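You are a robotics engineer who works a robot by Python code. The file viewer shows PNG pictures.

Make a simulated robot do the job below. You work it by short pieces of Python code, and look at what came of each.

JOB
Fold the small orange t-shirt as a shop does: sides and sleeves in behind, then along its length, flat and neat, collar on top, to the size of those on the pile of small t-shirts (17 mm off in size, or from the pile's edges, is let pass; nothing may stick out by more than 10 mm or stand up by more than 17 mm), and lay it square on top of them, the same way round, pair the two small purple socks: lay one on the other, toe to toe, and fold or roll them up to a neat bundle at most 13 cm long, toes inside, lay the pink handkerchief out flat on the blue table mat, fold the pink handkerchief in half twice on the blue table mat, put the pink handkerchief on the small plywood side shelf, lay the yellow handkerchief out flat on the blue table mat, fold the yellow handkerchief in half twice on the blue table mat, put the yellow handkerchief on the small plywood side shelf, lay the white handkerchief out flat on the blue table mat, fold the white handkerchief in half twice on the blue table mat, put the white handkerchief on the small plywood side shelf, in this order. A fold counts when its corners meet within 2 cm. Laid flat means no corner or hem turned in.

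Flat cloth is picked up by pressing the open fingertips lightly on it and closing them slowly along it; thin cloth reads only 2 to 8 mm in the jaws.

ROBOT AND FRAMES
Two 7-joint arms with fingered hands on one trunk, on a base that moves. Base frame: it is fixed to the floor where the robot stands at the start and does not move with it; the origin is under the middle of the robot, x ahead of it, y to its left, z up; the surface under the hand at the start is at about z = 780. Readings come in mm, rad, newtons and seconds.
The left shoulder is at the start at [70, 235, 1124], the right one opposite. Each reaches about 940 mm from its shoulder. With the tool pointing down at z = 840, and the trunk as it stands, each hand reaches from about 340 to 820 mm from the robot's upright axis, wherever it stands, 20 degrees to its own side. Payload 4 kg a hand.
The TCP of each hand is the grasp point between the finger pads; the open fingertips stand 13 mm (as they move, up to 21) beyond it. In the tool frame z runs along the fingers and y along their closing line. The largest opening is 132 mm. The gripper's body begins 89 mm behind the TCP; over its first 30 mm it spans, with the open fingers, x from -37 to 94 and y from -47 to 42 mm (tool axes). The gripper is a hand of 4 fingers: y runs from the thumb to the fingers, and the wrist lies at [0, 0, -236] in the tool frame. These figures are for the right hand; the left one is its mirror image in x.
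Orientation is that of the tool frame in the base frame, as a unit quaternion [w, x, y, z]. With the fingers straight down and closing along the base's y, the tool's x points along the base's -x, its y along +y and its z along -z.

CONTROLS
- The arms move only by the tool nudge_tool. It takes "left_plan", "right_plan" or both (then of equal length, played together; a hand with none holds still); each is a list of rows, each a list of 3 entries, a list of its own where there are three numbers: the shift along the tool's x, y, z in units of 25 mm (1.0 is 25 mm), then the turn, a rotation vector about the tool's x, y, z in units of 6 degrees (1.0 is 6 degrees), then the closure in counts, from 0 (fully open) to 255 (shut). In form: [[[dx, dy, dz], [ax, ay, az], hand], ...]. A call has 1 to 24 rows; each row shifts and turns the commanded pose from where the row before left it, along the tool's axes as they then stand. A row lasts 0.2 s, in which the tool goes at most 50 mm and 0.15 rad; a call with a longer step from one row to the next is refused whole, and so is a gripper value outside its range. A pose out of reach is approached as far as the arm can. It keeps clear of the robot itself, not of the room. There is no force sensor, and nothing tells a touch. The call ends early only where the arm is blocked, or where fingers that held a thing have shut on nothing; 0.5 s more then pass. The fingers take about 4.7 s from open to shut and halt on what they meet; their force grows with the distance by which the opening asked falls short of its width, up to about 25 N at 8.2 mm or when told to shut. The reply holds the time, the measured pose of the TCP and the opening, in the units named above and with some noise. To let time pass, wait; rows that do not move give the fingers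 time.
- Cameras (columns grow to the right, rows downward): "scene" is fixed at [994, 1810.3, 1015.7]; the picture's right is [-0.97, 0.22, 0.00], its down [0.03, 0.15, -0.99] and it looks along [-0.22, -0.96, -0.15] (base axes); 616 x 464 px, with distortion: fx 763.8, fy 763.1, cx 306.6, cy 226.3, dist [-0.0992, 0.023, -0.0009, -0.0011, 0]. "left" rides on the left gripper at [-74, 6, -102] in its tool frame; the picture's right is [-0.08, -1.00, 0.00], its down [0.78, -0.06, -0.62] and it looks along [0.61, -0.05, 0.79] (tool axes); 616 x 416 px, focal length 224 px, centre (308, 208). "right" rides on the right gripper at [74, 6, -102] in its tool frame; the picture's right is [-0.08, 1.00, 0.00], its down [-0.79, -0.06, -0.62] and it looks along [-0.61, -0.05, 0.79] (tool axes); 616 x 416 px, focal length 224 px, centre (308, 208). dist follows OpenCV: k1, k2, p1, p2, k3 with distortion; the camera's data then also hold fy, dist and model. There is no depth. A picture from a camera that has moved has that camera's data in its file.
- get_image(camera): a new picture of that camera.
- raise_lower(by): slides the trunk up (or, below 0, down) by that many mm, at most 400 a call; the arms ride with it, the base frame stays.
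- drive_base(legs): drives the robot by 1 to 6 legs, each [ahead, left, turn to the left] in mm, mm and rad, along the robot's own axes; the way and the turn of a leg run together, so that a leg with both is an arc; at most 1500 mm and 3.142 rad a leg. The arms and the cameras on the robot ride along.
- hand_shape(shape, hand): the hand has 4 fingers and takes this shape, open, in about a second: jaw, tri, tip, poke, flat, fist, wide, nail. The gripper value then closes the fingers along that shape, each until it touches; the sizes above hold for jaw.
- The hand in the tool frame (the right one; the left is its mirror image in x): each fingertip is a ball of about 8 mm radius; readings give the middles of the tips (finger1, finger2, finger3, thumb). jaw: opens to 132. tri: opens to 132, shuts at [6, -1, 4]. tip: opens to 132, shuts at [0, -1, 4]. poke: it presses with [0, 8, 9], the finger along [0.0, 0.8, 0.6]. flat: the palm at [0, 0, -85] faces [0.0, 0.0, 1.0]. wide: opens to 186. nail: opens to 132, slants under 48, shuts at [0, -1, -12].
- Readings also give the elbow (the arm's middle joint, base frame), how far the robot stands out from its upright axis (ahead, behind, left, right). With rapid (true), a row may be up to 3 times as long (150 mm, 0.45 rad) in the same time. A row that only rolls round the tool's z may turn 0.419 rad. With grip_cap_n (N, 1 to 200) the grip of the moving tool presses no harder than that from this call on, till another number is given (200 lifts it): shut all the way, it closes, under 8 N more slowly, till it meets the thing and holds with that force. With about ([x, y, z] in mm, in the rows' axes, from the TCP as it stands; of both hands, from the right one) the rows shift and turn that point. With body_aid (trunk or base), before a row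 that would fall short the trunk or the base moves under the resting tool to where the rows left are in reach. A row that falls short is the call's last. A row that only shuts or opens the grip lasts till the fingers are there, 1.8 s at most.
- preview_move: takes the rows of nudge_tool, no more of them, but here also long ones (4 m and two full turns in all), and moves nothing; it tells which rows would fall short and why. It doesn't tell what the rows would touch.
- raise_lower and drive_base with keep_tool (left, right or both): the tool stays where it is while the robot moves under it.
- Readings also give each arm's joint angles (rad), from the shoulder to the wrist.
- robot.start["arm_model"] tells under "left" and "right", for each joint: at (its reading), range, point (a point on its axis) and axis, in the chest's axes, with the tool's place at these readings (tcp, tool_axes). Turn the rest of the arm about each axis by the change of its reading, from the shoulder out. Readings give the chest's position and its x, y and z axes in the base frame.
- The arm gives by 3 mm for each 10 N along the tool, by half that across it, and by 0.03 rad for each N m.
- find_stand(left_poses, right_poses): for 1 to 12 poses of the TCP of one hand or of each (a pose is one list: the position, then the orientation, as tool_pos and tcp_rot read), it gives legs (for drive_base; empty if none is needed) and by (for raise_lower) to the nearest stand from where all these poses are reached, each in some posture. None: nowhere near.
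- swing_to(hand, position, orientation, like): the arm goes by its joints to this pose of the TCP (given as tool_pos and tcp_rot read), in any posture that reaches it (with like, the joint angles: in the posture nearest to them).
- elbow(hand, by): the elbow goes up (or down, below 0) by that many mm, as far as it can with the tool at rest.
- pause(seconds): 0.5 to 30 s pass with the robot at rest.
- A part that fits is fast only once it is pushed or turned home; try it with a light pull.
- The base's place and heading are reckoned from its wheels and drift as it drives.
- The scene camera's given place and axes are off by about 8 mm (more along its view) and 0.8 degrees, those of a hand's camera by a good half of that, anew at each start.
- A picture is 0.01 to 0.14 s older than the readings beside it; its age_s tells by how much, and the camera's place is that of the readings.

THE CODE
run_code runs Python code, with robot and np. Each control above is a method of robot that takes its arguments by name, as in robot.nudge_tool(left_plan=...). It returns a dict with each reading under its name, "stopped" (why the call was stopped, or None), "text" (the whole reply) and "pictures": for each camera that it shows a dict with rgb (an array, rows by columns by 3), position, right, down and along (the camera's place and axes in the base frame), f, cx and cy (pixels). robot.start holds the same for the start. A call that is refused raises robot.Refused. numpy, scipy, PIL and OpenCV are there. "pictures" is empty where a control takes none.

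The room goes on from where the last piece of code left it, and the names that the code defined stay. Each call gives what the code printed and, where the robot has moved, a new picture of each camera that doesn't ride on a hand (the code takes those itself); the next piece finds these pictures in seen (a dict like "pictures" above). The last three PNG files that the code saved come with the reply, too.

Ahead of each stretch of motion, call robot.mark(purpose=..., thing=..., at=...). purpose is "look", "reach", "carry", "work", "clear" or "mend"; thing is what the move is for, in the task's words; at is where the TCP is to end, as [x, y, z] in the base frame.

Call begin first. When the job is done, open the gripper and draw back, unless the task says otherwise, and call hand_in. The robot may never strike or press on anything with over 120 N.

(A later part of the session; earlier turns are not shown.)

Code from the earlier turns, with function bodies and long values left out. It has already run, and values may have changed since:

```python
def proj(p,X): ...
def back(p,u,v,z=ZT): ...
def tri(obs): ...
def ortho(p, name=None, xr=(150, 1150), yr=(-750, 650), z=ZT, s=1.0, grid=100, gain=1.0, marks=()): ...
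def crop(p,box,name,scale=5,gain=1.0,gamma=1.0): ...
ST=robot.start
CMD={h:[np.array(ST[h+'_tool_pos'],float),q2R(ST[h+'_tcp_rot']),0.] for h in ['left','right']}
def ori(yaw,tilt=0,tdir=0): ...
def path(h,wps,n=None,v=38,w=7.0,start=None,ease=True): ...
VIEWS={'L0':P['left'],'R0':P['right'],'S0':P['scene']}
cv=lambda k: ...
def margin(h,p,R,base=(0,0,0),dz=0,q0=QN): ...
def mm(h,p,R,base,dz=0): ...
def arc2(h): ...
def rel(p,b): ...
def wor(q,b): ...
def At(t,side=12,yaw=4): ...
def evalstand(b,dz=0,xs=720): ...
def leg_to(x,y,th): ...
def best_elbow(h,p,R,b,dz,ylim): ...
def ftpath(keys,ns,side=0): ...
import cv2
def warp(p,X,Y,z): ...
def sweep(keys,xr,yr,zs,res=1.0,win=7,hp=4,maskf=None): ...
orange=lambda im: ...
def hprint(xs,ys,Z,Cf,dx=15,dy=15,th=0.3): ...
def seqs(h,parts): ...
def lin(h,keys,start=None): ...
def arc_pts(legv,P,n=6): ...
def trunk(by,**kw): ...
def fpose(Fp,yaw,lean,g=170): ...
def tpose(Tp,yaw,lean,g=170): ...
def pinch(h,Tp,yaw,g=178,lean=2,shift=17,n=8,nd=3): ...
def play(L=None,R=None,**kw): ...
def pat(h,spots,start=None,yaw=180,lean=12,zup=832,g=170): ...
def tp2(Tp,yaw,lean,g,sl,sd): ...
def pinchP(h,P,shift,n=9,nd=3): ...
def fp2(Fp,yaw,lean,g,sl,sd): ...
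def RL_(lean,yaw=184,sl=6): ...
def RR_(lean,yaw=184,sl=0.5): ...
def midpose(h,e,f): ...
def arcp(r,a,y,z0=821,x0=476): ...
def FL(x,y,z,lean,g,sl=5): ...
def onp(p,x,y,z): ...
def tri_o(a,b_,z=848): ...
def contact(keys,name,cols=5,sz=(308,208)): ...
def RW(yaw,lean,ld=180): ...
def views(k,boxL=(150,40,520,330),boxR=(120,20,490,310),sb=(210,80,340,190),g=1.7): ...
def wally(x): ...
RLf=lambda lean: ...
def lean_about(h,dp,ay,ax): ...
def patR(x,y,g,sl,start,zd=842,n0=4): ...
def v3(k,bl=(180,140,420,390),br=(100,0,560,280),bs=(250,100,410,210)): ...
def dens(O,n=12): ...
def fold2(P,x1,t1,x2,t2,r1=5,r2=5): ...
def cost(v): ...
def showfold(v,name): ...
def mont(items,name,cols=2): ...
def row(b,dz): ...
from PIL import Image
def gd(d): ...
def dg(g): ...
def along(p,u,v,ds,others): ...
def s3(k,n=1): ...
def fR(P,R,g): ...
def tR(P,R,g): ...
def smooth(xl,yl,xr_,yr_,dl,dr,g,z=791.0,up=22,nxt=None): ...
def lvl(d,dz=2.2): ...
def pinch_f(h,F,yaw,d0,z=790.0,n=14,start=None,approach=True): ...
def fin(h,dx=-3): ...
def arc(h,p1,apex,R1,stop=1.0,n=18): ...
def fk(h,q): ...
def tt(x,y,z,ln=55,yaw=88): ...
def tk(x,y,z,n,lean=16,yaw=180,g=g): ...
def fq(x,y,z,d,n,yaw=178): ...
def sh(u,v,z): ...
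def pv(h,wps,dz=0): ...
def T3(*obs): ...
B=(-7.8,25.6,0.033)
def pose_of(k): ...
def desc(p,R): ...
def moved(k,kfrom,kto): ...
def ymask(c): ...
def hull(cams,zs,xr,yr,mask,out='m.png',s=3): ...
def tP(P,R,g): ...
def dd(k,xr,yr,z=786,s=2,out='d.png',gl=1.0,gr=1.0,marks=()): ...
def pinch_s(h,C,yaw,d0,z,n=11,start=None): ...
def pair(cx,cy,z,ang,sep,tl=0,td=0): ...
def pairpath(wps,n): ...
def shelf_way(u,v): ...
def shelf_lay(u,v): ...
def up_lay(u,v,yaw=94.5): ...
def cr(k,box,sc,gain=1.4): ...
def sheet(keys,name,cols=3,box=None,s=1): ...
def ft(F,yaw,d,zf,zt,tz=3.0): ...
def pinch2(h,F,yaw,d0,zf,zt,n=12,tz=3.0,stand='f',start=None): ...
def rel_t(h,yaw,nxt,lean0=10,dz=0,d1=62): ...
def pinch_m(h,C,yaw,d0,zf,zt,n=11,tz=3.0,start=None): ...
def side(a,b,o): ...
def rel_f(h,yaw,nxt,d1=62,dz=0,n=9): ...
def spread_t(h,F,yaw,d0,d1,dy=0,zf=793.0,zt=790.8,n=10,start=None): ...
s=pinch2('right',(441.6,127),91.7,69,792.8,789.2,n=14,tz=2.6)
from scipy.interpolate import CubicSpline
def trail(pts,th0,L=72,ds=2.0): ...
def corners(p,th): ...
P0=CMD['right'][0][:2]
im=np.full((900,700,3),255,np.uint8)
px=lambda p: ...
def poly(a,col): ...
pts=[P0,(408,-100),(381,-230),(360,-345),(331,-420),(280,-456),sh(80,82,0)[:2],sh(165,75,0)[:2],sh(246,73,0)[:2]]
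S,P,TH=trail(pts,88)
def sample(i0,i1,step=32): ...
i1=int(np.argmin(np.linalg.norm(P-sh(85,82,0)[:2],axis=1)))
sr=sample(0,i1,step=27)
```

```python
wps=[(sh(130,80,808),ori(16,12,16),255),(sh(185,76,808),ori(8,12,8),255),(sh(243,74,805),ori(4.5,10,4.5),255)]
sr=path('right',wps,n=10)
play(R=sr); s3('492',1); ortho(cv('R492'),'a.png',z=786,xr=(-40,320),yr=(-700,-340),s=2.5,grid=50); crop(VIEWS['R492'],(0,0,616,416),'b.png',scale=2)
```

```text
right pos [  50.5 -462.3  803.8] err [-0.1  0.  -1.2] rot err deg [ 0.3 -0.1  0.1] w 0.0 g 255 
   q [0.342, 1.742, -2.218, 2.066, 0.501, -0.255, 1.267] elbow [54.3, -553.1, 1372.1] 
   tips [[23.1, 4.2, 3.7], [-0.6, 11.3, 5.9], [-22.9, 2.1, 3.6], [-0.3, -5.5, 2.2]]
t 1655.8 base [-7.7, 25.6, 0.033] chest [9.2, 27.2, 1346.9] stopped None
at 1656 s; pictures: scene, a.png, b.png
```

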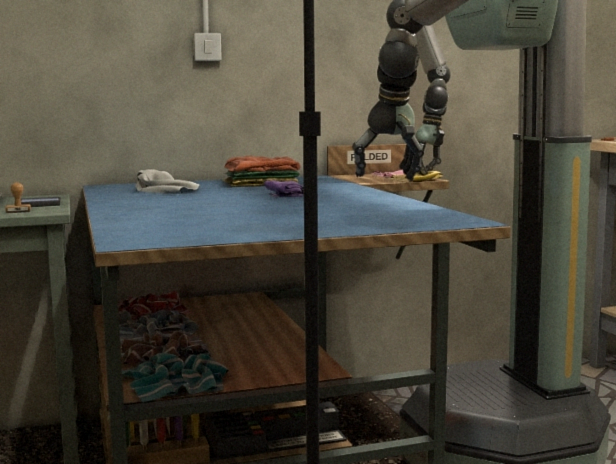

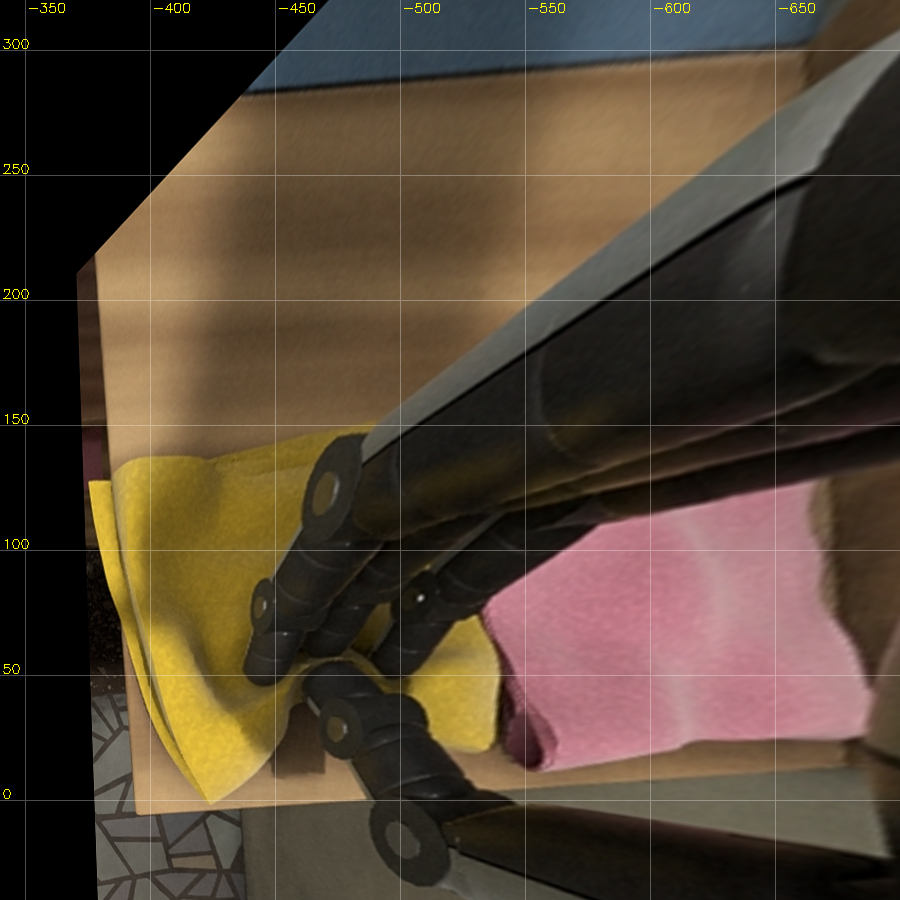

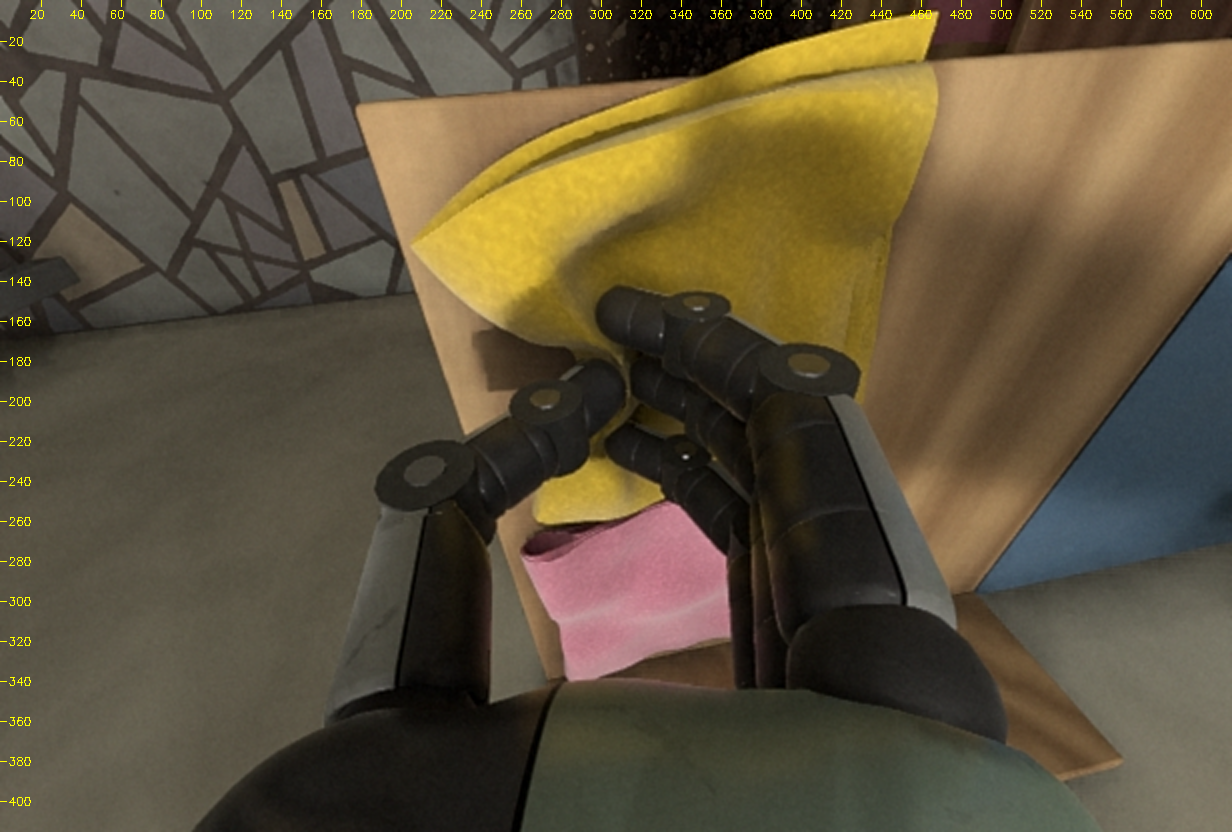

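```python
k=(sh(240,76,804),ori(-5,6,-5),255)
sr=path('right',[k],n=5)
play(R=sr,quiet=True)
P,R,_=CMD['right']; F=P+R.apply([0,8.3,5.0]); F[2]=799; print(F)
keys=[fpose(F,-4,-3,gd(30))+(3,),fpose(F,-4,-1,gd(48))+(4,),fpose(F+[0,0,2],-4,0,gd(64))+(3,)]
s=lin('right',keys)
s+=path('right',[(keys[-1][0]+[0,0,35],ori(-3),gd(64)),(sh(215,60,880),ori(4.5),gd(64))],n=8,start=keys[-1][:3])
robot.mark(purpose='clear',thing='yellow handkerchief',at=list(np.round(sh(215,60,880))))
play(R=s); s3('493',2); ortho(cv('R493'),'a.png',z=787,xr=(-40,320),yr=(-700,-340),s=2.5,grid=50); crop(VIEWS['R493'],(100,0,516,330),'b.png',scale=3)
```

```text
[  62.5 -464.9  799. ]
right pos [  76.9 -445.7  877.7] err [-0.5  0.5 -2.3] rot err deg [ 0.1 -0.1 -0. ] w 44.4 g 166.13636363636363 
   q [0.353, 2.028, -1.862, 2.337, -0.08, -0.332, 1.424] elbow [30.0, -532.0, 1461.1] 
   tips [[23.2, 31.0, 4.4], [-0.3, 30.5, 5.4], [-23.8, 30.4, 5.5], [-0.1, -32.1, 4.0]]
t 1661.8 base [-7.8, 25.6, 0.033] chest [9.3, 27.3, 1346.9] stopped None
at 1662 s; pictures: scene, a.png, b.png
```

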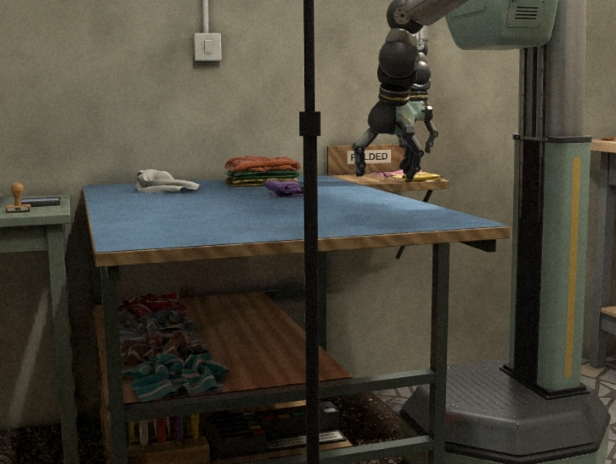

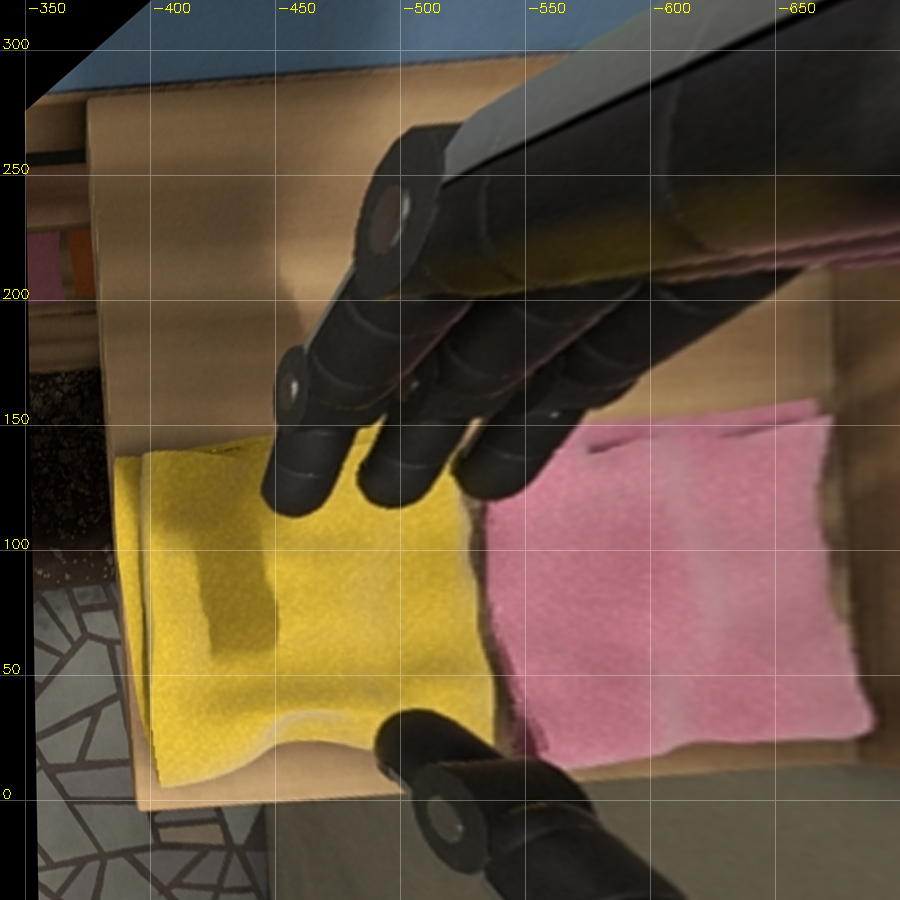

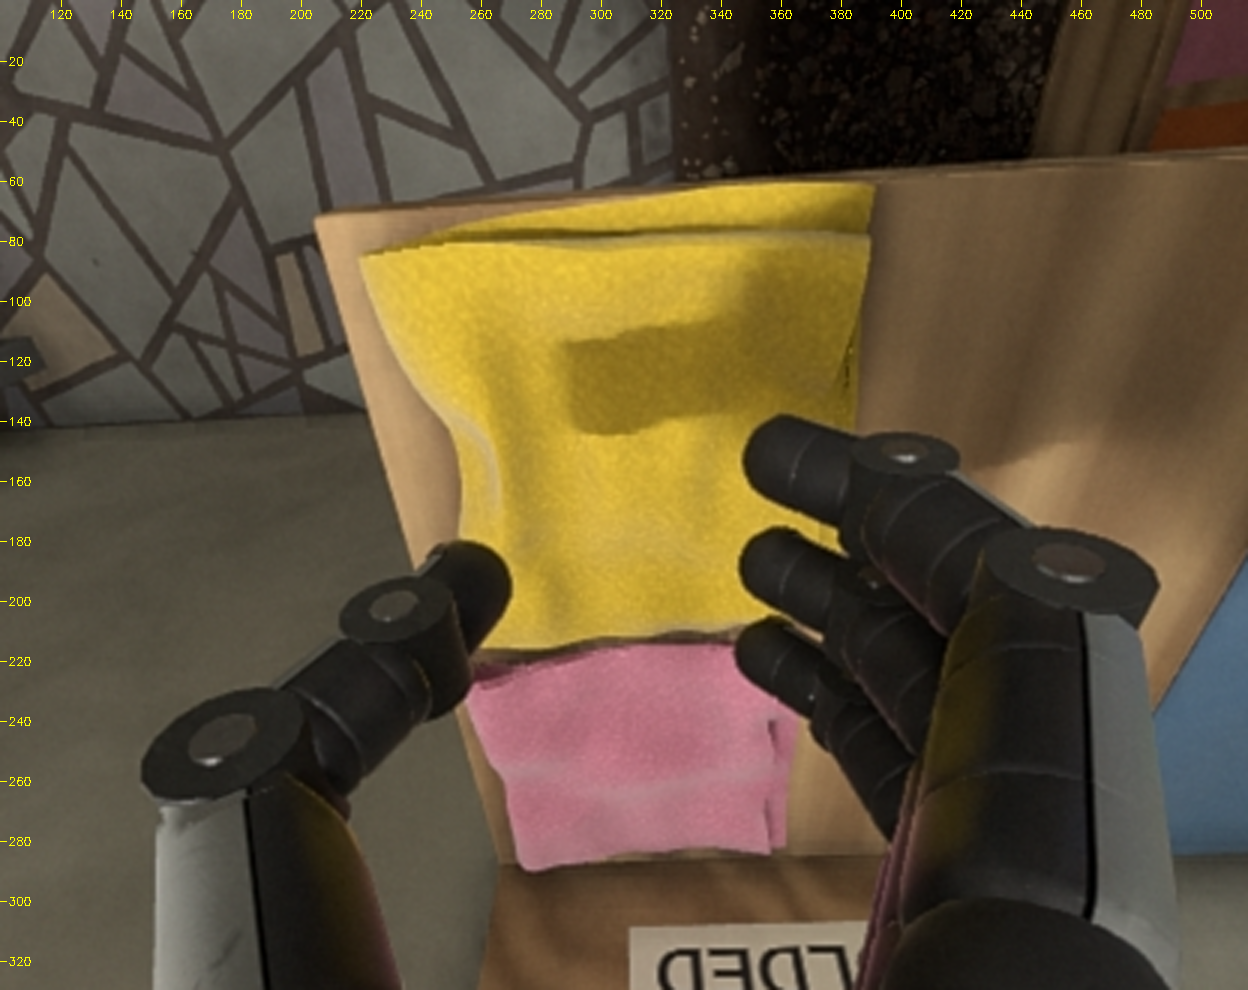

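```python
Wc=np.array([890,-400,800.])
res=[]
for k in VIEWS:
    if k[0] in 'LR' and k[1:].isdigit() and int(k[1:])>=380:
        c=cv(k); uv=proj(c,Wc[None])[0]
        if np.all(np.isfinite(uv)) and 20<uv[0]<596 and 20<uv[1]<370: res.append((round(np.linalg.norm(np.array(c['position'])-Wc)),k,np.round(uv).astype(int).tolist(),np.round(c['position']).astype(int).tolist()))
res.sort(); print(res[:25])
ims=[]
for d_,k,uv,_ in res[:12]:
    a=np.pad(VIEWS[k]['rgb'],((80,80),(80,80),(0,0)))[uv[1]:uv[1]+160,uv[0]:uv[0]+160].astype(np.uint8); a=cv2.resize(a,None,fx=2.8,fy=2.8,interpolation=cv2.INTER_CUBIC); cv2.putText(a,k,(5,20),0,0.7,(255,0,0),2); ims.append(a)
Image.fromarray(np.vstack([np.hstack(ims[i:i+4]) for i in range(0,12,4)])).save('a.png')
```

```text
[(637, 'R460', [253, 342], [318, -284, 1056]), (637, 'R461', [253, 342], [319, -284, 1056]), (637, 'R462', [253, 342], [319, -284, 1056]), (649, 'L431', [585, 44], [571, 153, 917]), (657, 'L430', [583, 46], [568, 160, 916]), (684, 'R483', [117, 366], [361, 9, 945]), (693, 'R457', [155, 359], [338, -26, 988]), (721, 'R426', [95, 145], [527, -20, 1293]), (726, 'R410', [60, 346], [402, 105, 982]), (743, 'L429', [504, 58], [609, 278, 916]), (750, 'R456', [122, 354], [335, 93, 910]), (752, 'R409', [41, 345], [402, 141, 986]), (755, 'R401', [46, 340], [400, 162, 917]), (770, 'R404', [22, 346], [405, 186, 917]), (785, 'R484', [80, 332], [356, 161, 930]), (789, 'L480', [416, 350], [545, 265, 1045]), (792, 'L439', [435, 349], [514, 253, 1041]), (796, 'R446', [108, 334], [341, 163, 926]), (799, 'R485', [52, 352], [355, 182, 915]), (800, 'L478', [448, 369], [542, 293, 999]), (805, 'L472', [424, 349], [520, 269, 1051]), (805, 'L473', [424, 349], [520, 269, 1051]), (810, 'R447', [85, 346], [341, 186, 912]), (824, 'L433', [371, 263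], [633, 309, 1131]), (824, 'L437', [471, 361], [477, 279, 1016])]
at 1662 s; pictures: a.png
```

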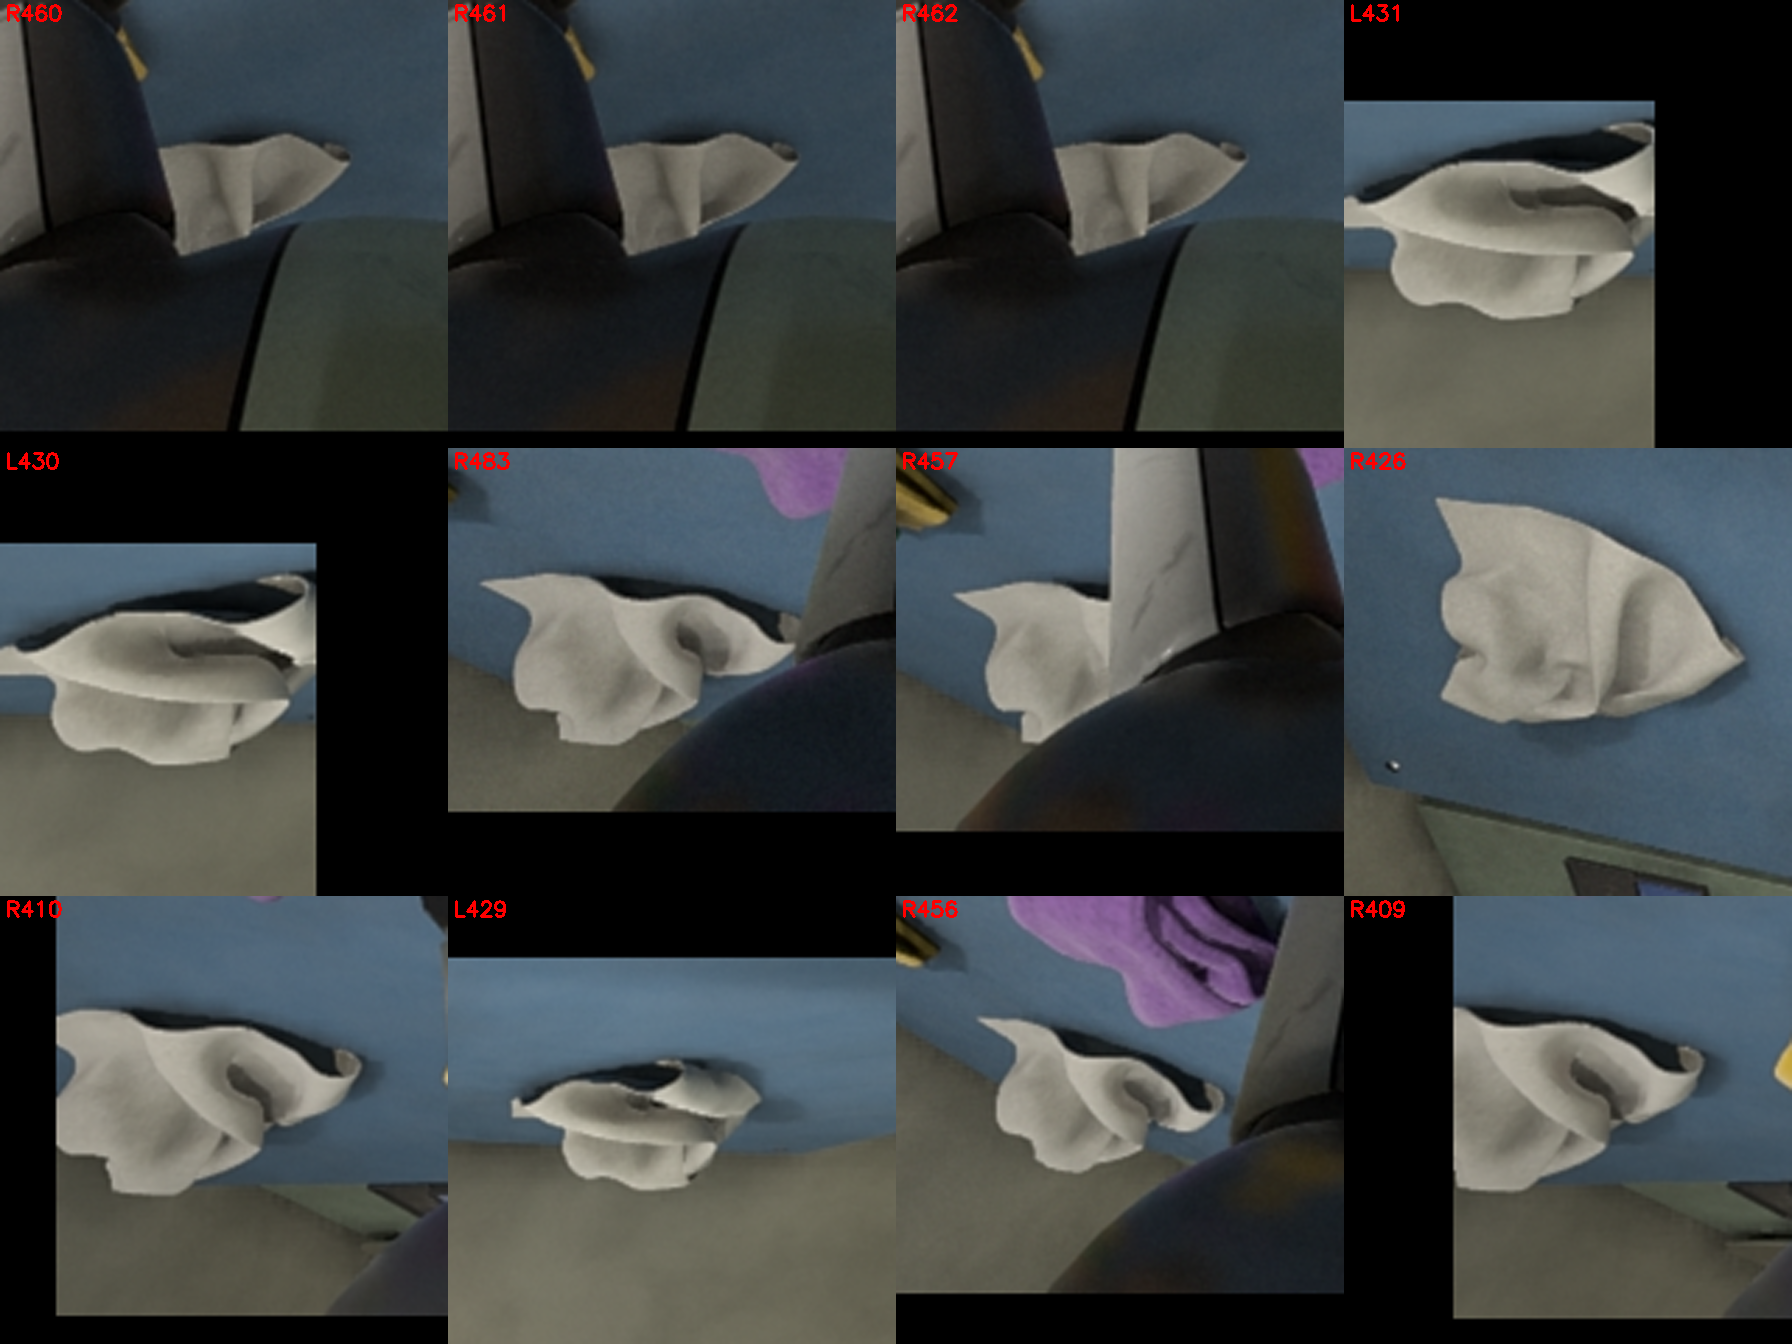

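```python
crop(VIEWS['R483'],(40,325,165,400),'a.png',scale=9,gain=1.3); crop(VIEWS['R426'],(35,70,170,185),'b.png',scale=8,gain=1.3)
crop(VIEWS['R456'],(60,305,170,380),'c.png',scale=9,gain=1.3); crop(VIEWS['L429'],(440,30,545,90),'e.png',scale=9,gain=1.1); side('c.png','e.png','c.png')
```

```text
at 1662 s; pictures: a.png, b.png, c.png
```

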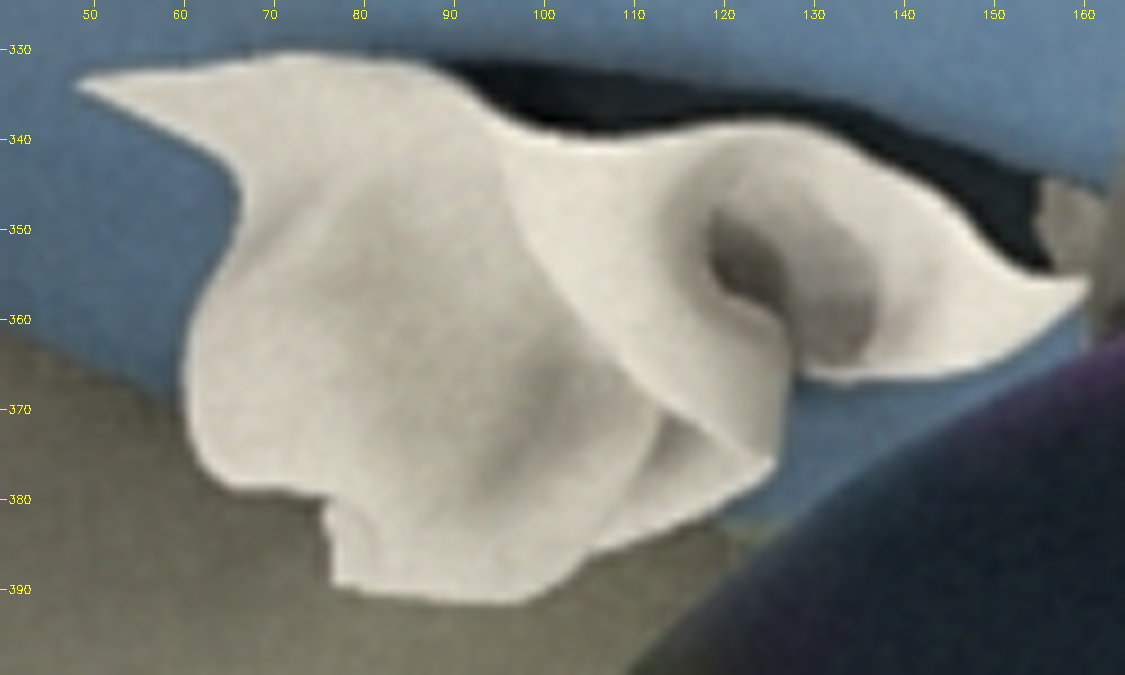

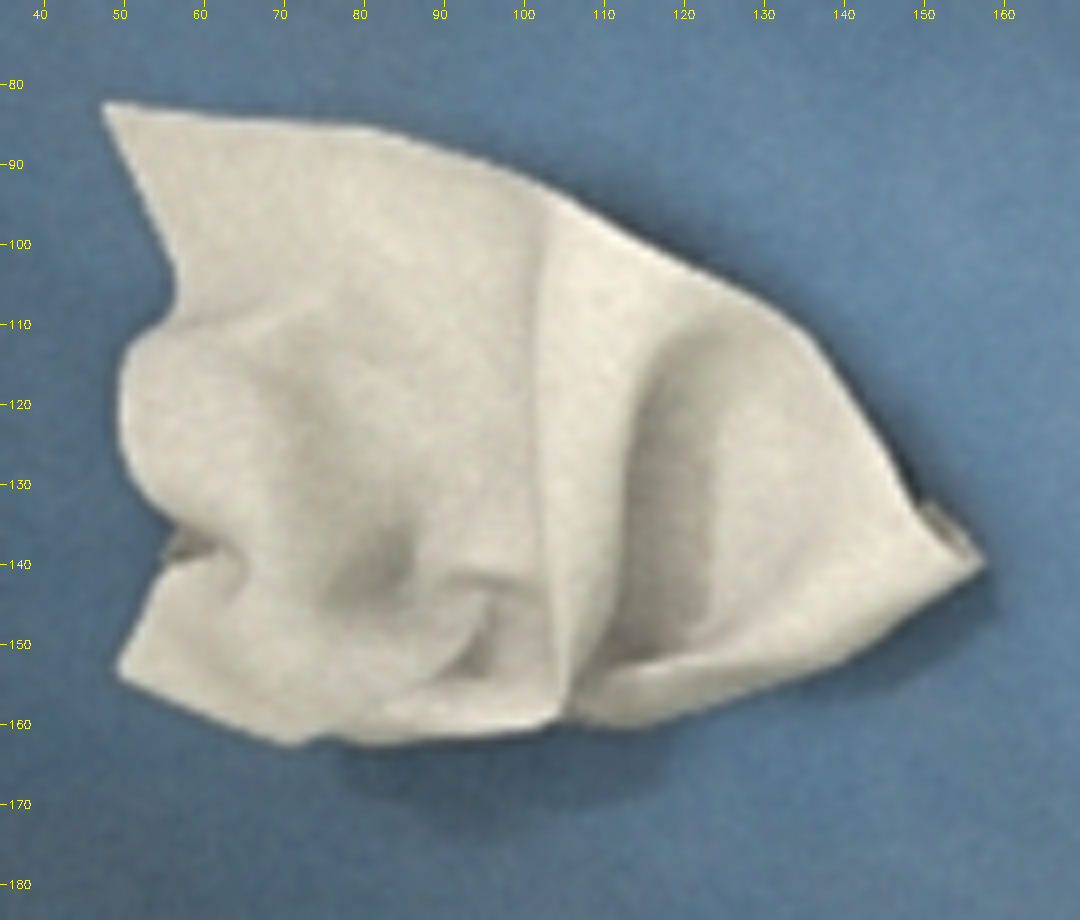

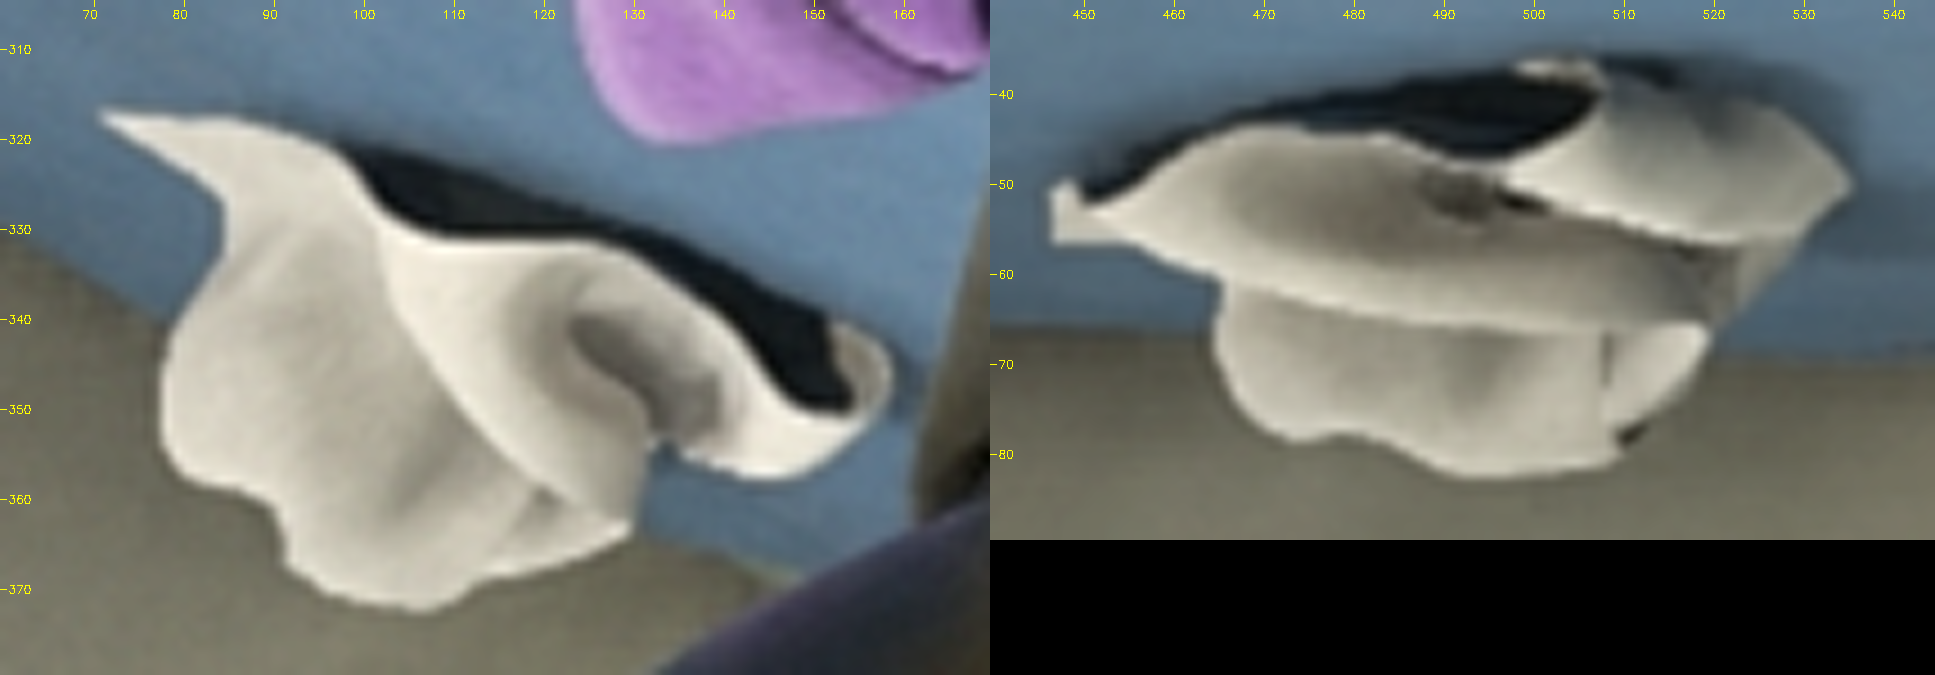

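```python
print('flat corner',tri([(cv('R483'),48,334),(cv('R426'),47,82),(cv('R456'),70.5,317)]))
print('roll tip',tri([(cv('R456'),151.5,340),(cv('R426'),150,132),(cv('L429'),498,37),(cv('R483'),155,344.5)]))
print('roll outer',tri([(cv('R456'),158.5,346),(cv('R426'),157.5,140),(cv('L429'),508,39.5)]))
print('roll top',tri([(cv('R456'),150,350),(cv('R426'),149,134),(cv('L429'),495,47),(cv('R483'),155,355)]))
print('hem ridge',tri([(cv('R456'),104,329.5),(cv('R426'),102,92),(cv('R483'),96,338)]))
print('hem valley',tri([(cv('R456'),128,332),(cv('R426'),130,108),(cv('R483'),127,338)]))
ortho(cv('R426'),'a.png',z=800,xr=(700,1050),yr=(-600,-200),s=2.4,grid=50,gain=1.2)
for nm,p in {'roll':(850,-295,805),'flat':(790,-490,797),'mid':(790,-400,805)}.items():
    for yaw in (0,90,180,270):
        print(nm,yaw,[[mm('right',p,ori(yaw,t,-10 if nm=='roll' else -22),B,dz) for t in (20,30,40,50)] for dz in (-140,-240,-320)])
```

```text
flat corner (array([ 788.9, -485. ,  780.5]), [array([ 1.5, -1.1]), array([-1.5, -1.2]), array([0.2, 1. ])])
roll tip (array([ 821.9, -295.3,  782.9]), [array([0.1, 1.7]), array([-1.8, -0.8]), array([-0.2, -2.3]), array([1.2, 0.2])])
roll outer (array([ 831.6, -276.3,  789.5]), [array([0.8, 2.7]), array([-1.8, -0.9]), array([-0.1, -3.1])])
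roll top (array([ 819.1, -285. ,  800.6]), [array([-1.1,  1.4]), array([-0.3,  0.4]), array([-0.2, -2. ]), array([ 0.6, -0.1])])
hem ridge (array([ 766. , -368.9,  794.7]), [array([-2.6, -0.4]), array([2.1, 2. ]), array([ 0.3, -0.3])])
hem valley (array([ 780.9, -326.4,  787. ]), [array([-1.2,  0.3]), array([0.4, 0.5]), array([ 0.7, -0.6])])
roll 0 [[-0.21, 0.35, 0.78, 0.98], [-0.1, 0.4, 0.56, 0.83], [0.35, 0.32, 0.37, 0.6]]
roll 90 [[-0.21, 0.41, 0.6, 0.54], [-0.1, 0.53, 0.52, 0.36], [-0.13, 0.44, 0.55, 0.44]]
roll 180 [[-0.21, 0.35, 0.41, 0.35], [-0.1, 0.35, 0.35, 0.35], [-0.13, 0.35, 0.35, 0.35]]
roll 270 [[-0.21, 0.35, 0.35, 0.35], [-0.1, 0.35, 0.35, 0.35], [-0.13, 0.35, 0.35, 0.35]]
flat 0 [[-0.09, 0.53, 0.86, 1.03], [0.03, 0.44, 0.63, 0.86], [-0.04, 0.35, 0.45, 0.66]]
flat 90 [[-0.09, 0.42, 0.54, 0.57], [0.03, 0.43, 0.5, 0.55], [-0.03, 0.37, 0.43, 0.47]]
flat 180 [[-0.09, 0.51, 0.42, 0.41], [0.03, 0.46, 0.41, 0.41], [-0.03, 0.38, 0.38, 0.39]]
flat 270 [[-0.09, 0.26, 0.28, 0.26], [0.01, 0.23, 0.26, 0.24], [-0.04, 0.2, 0.25, 0.24]]
mid 0 [[0.35, 0.55, 0.74, 1.02], [0.35, 0.35, 0.5, 0.76], [0.28, 0.35, 0.35, 0.55]]
mid 90 [[0.39, 0.54, 0.59, 0.61], [0.38, 0.52, 0.61, 0.54], [0.32, 0.43, 0.5, 0.5]]
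mid 180 [[0.35, 0.45, 0.36, 0.35], [0.36, 0.41, 0.38, 0.35], [0.32, 0.37, 0.37, 0.35]]
mid 270 [[0.28, 0.35, 0.35, 0.35], [0.26, 0.35, 0.35, 0.35], [0.21, 0.35, 0.35, 0.35]]
at 1662 s; pictures: a.png
```

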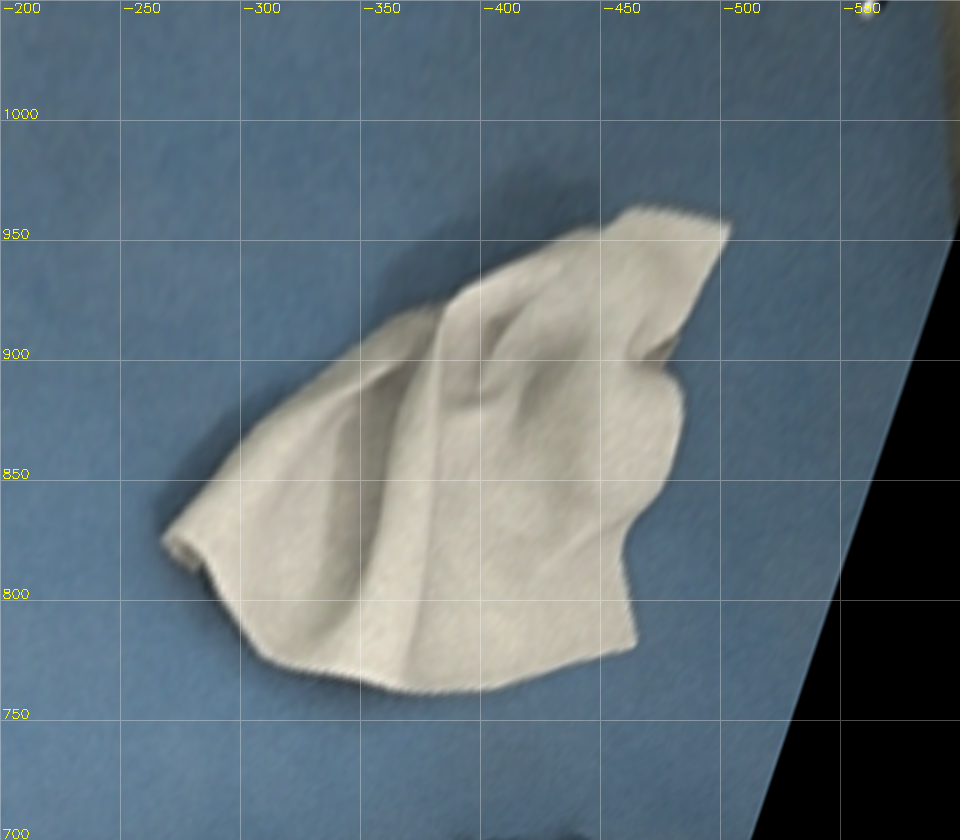

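```python
sr=path('right',[(sh(150,62,895),ori(4.5),gd(70)),(sh(40,75,900),ori(8,12,188),gd(70))],n=9)
robot.mark(purpose='reach',thing='white handkerchief',at=[800,-450,800])
play(R=sr); s3('494',3); crop(VIEWS['R494'],(100,60,330,330),'b.png',scale=4,gain=1.1); ortho(cv('R494'),'a.png',z=789,xr=(-20,220),yr=(-700,-360),s=3,grid=50);
```

```text
right pos [ 253.  -447.3  897.7] err [-0.   0.1 -2.3] rot err deg [ 0.1 -0.2  0.1] w 50.0 g 154.54545454545456 
   q [0.492, 1.669, -1.082, 2.119, -1.201, -0.154, 1.913] elbow [93.1, -554.1, 1358.1] 
   tips [[23.4, 33.8, 5.1], [0.1, 34.2, 4.9], [-22.7, 33.8, 5.4], [0.0, -35.1, 4.3]]
t 1664.6 base [-7.8, 25.6, 0.033] chest [10.3, 27.2, 1346.7] stopped None
at 1665 s; pictures: scene, b.png, a.png
```

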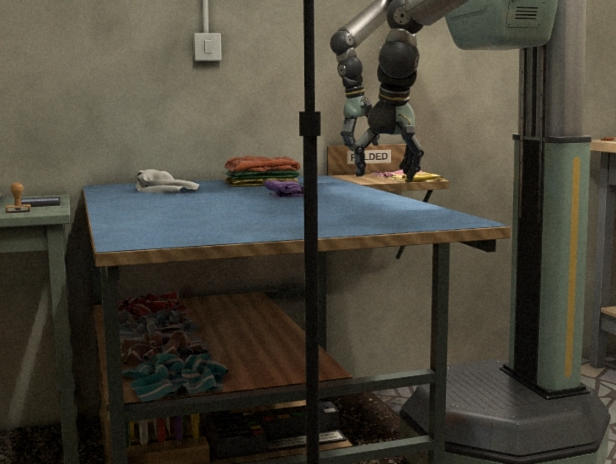

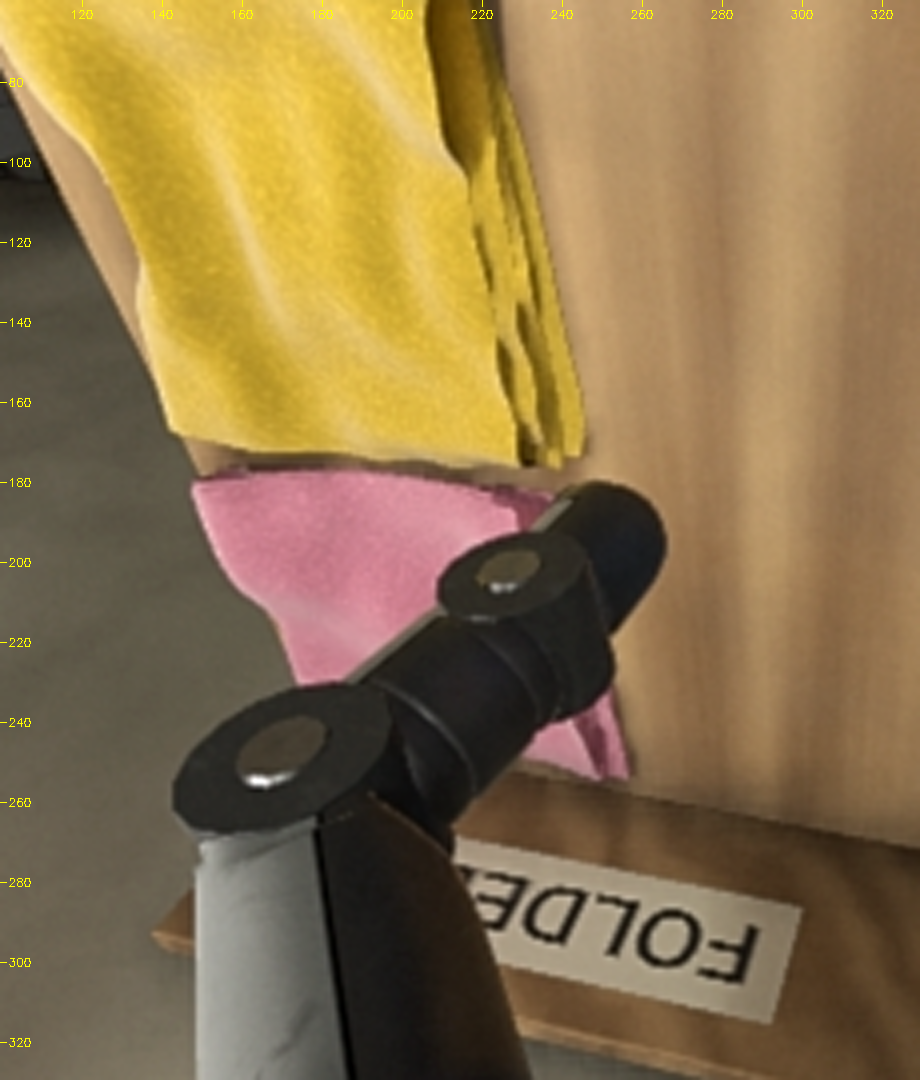

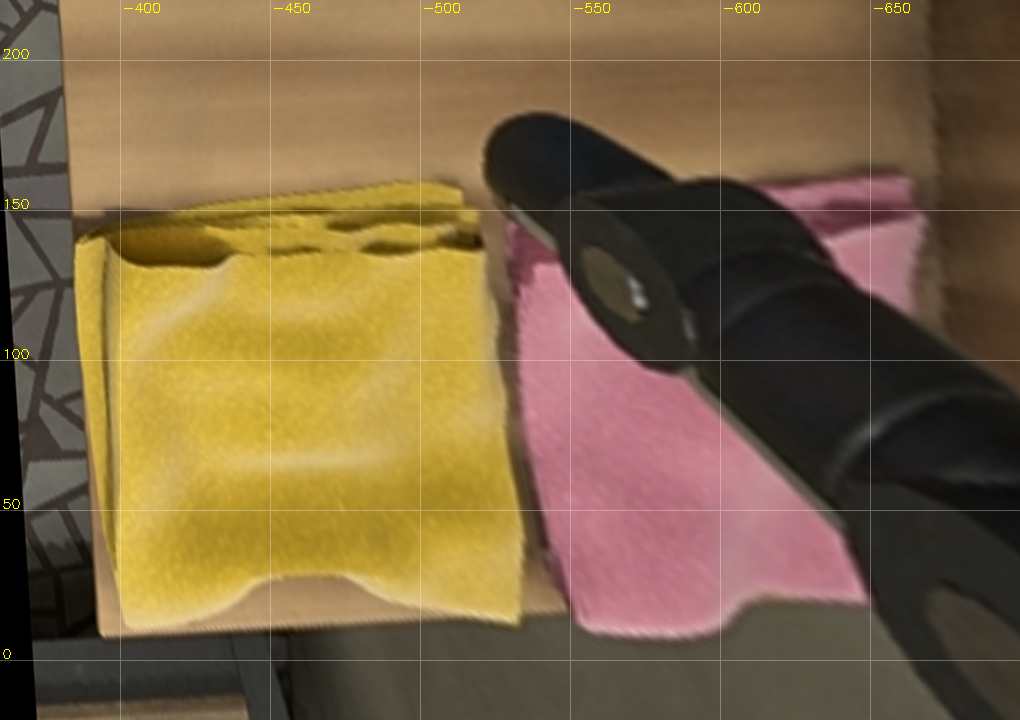

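```python
sr=path('right',[(sh(45,135,835),ori(8,14,188),gd(90))],n=6)
robot.mark(purpose='look',thing='yellow handkerchief',at=list(np.round(sh(45,135,835))))
play(R=sr); s3('495',3); crop(VIEWS['R495'],(130,50,260,260),'b.png',scale=6,gain=1.1); crop(VIEWS['R494'],(205,140,275,270),'c.png',scale=9,gain=1.1); side('b.png','c.png','b.png')
```

```text
right pos [ 252.3 -507.3  833.5] err [-0.4  0.3 -1.5] rot err deg [ 0.  -0.2 -0.1] w 72.1 g 115.90909090909092 
   q [0.414, 1.573, -1.136, 1.82, -1.094, -0.14, 1.689] elbow [107.1, -551.9, 1326.2] 
   tips [[23.1, 44.2, 4.8], [-0.3, 43.7, 5.2], [-23.2, 42.7, 5.3], [0.0, -46.1, 4.5]]
t 1666.8 base [-7.8, 25.6, 0.033] chest [10.2, 27.1, 1346.7] stopped None
at 1667 s; pictures: scene, b.png
```

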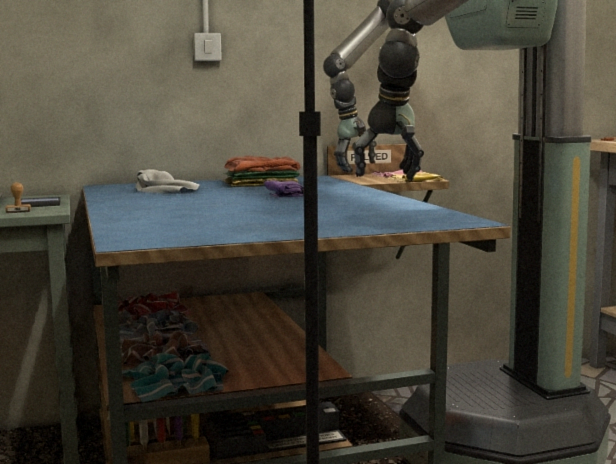

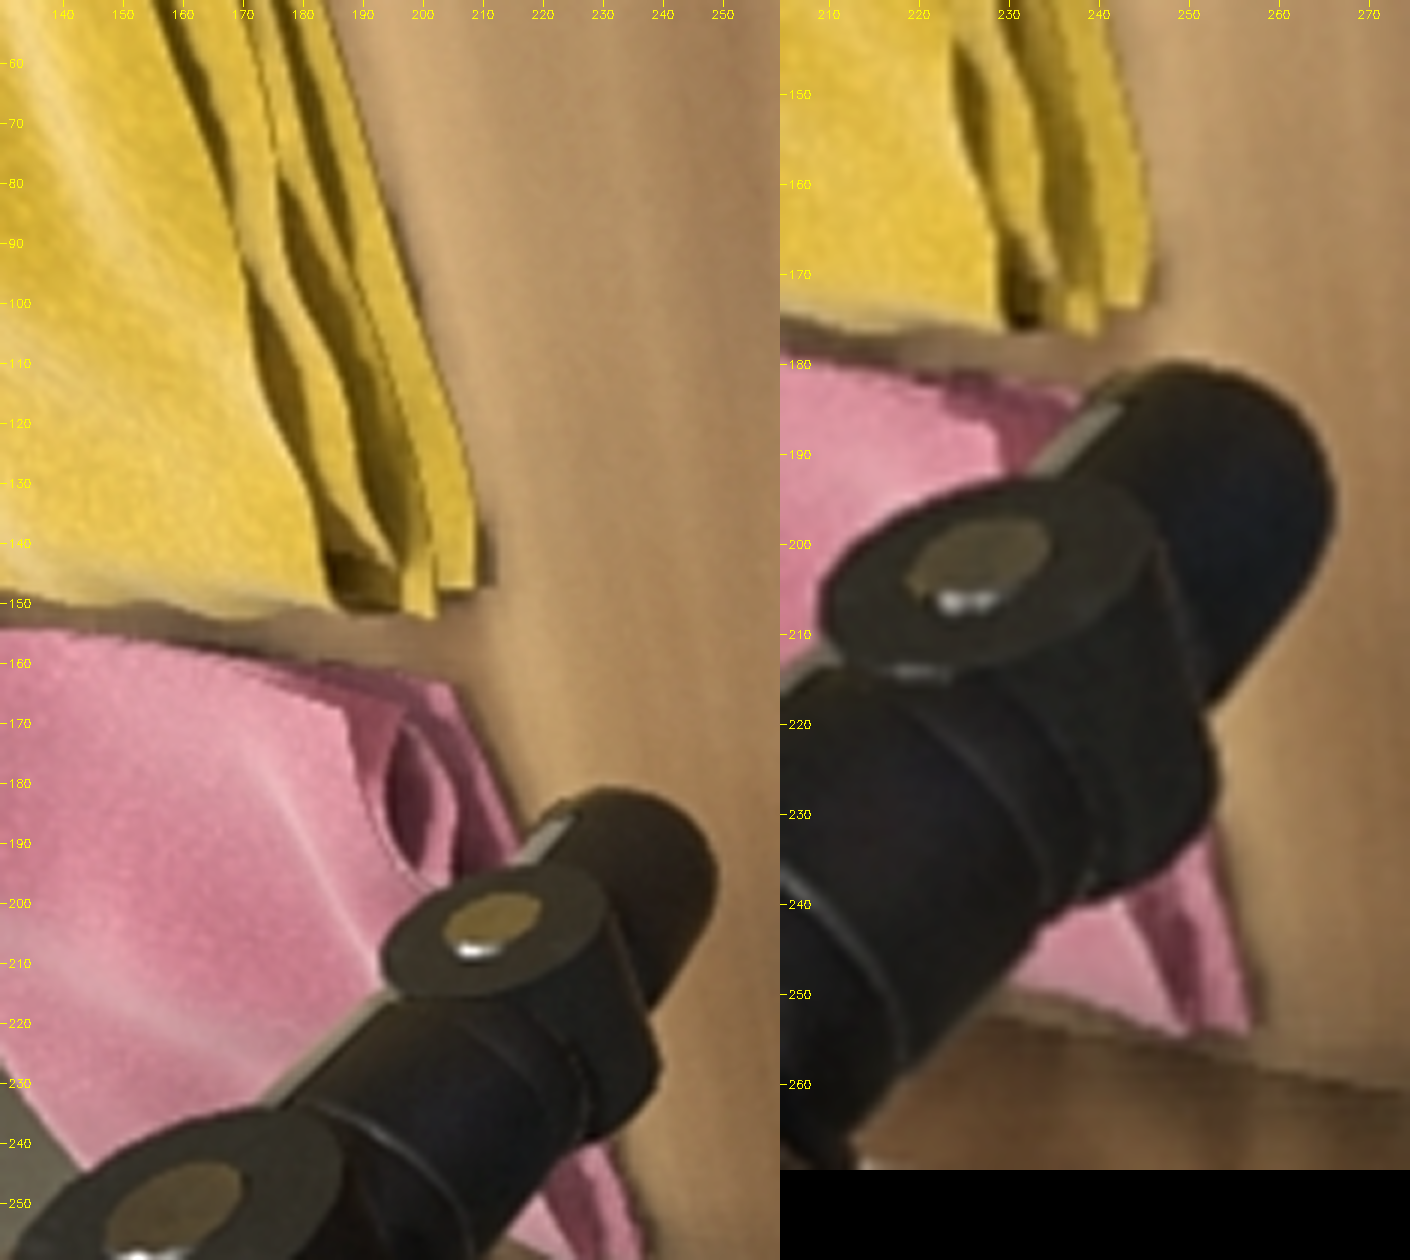

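```python
A_,B_=cv('R494'),cv('R495')
for nm,a,b in (('y top',(228.8,176),(184.5,151.5)),('y 2',(235.5,172),(195.5,144)),('y 3',(240,177),(202,152.5)),('y bottom',(244.8,173.5),(208.5,147.3)),('p top',(228.5,187.5),(187,167.5))):
    p,r=tri([(A_,*a),(B_,*b)]); print(nm,np.round(p,1),np.round(r,1).tolist())
print('p bottom',back(B_,204.5,163.3,785),'p 2',back(B_,197,169,793))
print('pink wall side',back(A_,256.8,254,785),back(A_,250,254.5,796))
```

```text
y top [ 139.2 -517.1  795.2] [[-0.1, 0.2], [0.2, -0.4]]
y 2 [ 145.8 -512.9  789.2] [[0.2, -0.4], [-0.3, 0.6]]
y 3 [ 151.1 -518.6  790.1] [[0.1, -0.1], [-0.1, 0.2]]
y bottom [ 156.7 -513.9  787.9] [[0.0, -0.1], [-0.1, 0.1]]
p top [ 137.2 -532.6  796.2] [[0.1, -0.3], [-0.2, 0.5]]
p bottom [ 146.8 -531.9  785. ] p 2 [ 144.4 -533.8  793. ]
pink wall side [ 159.5 -667.6  785. ] [ 153.3 -657.6  796. ]
at 1667 s; pictures: none, as the robot has not moved
```

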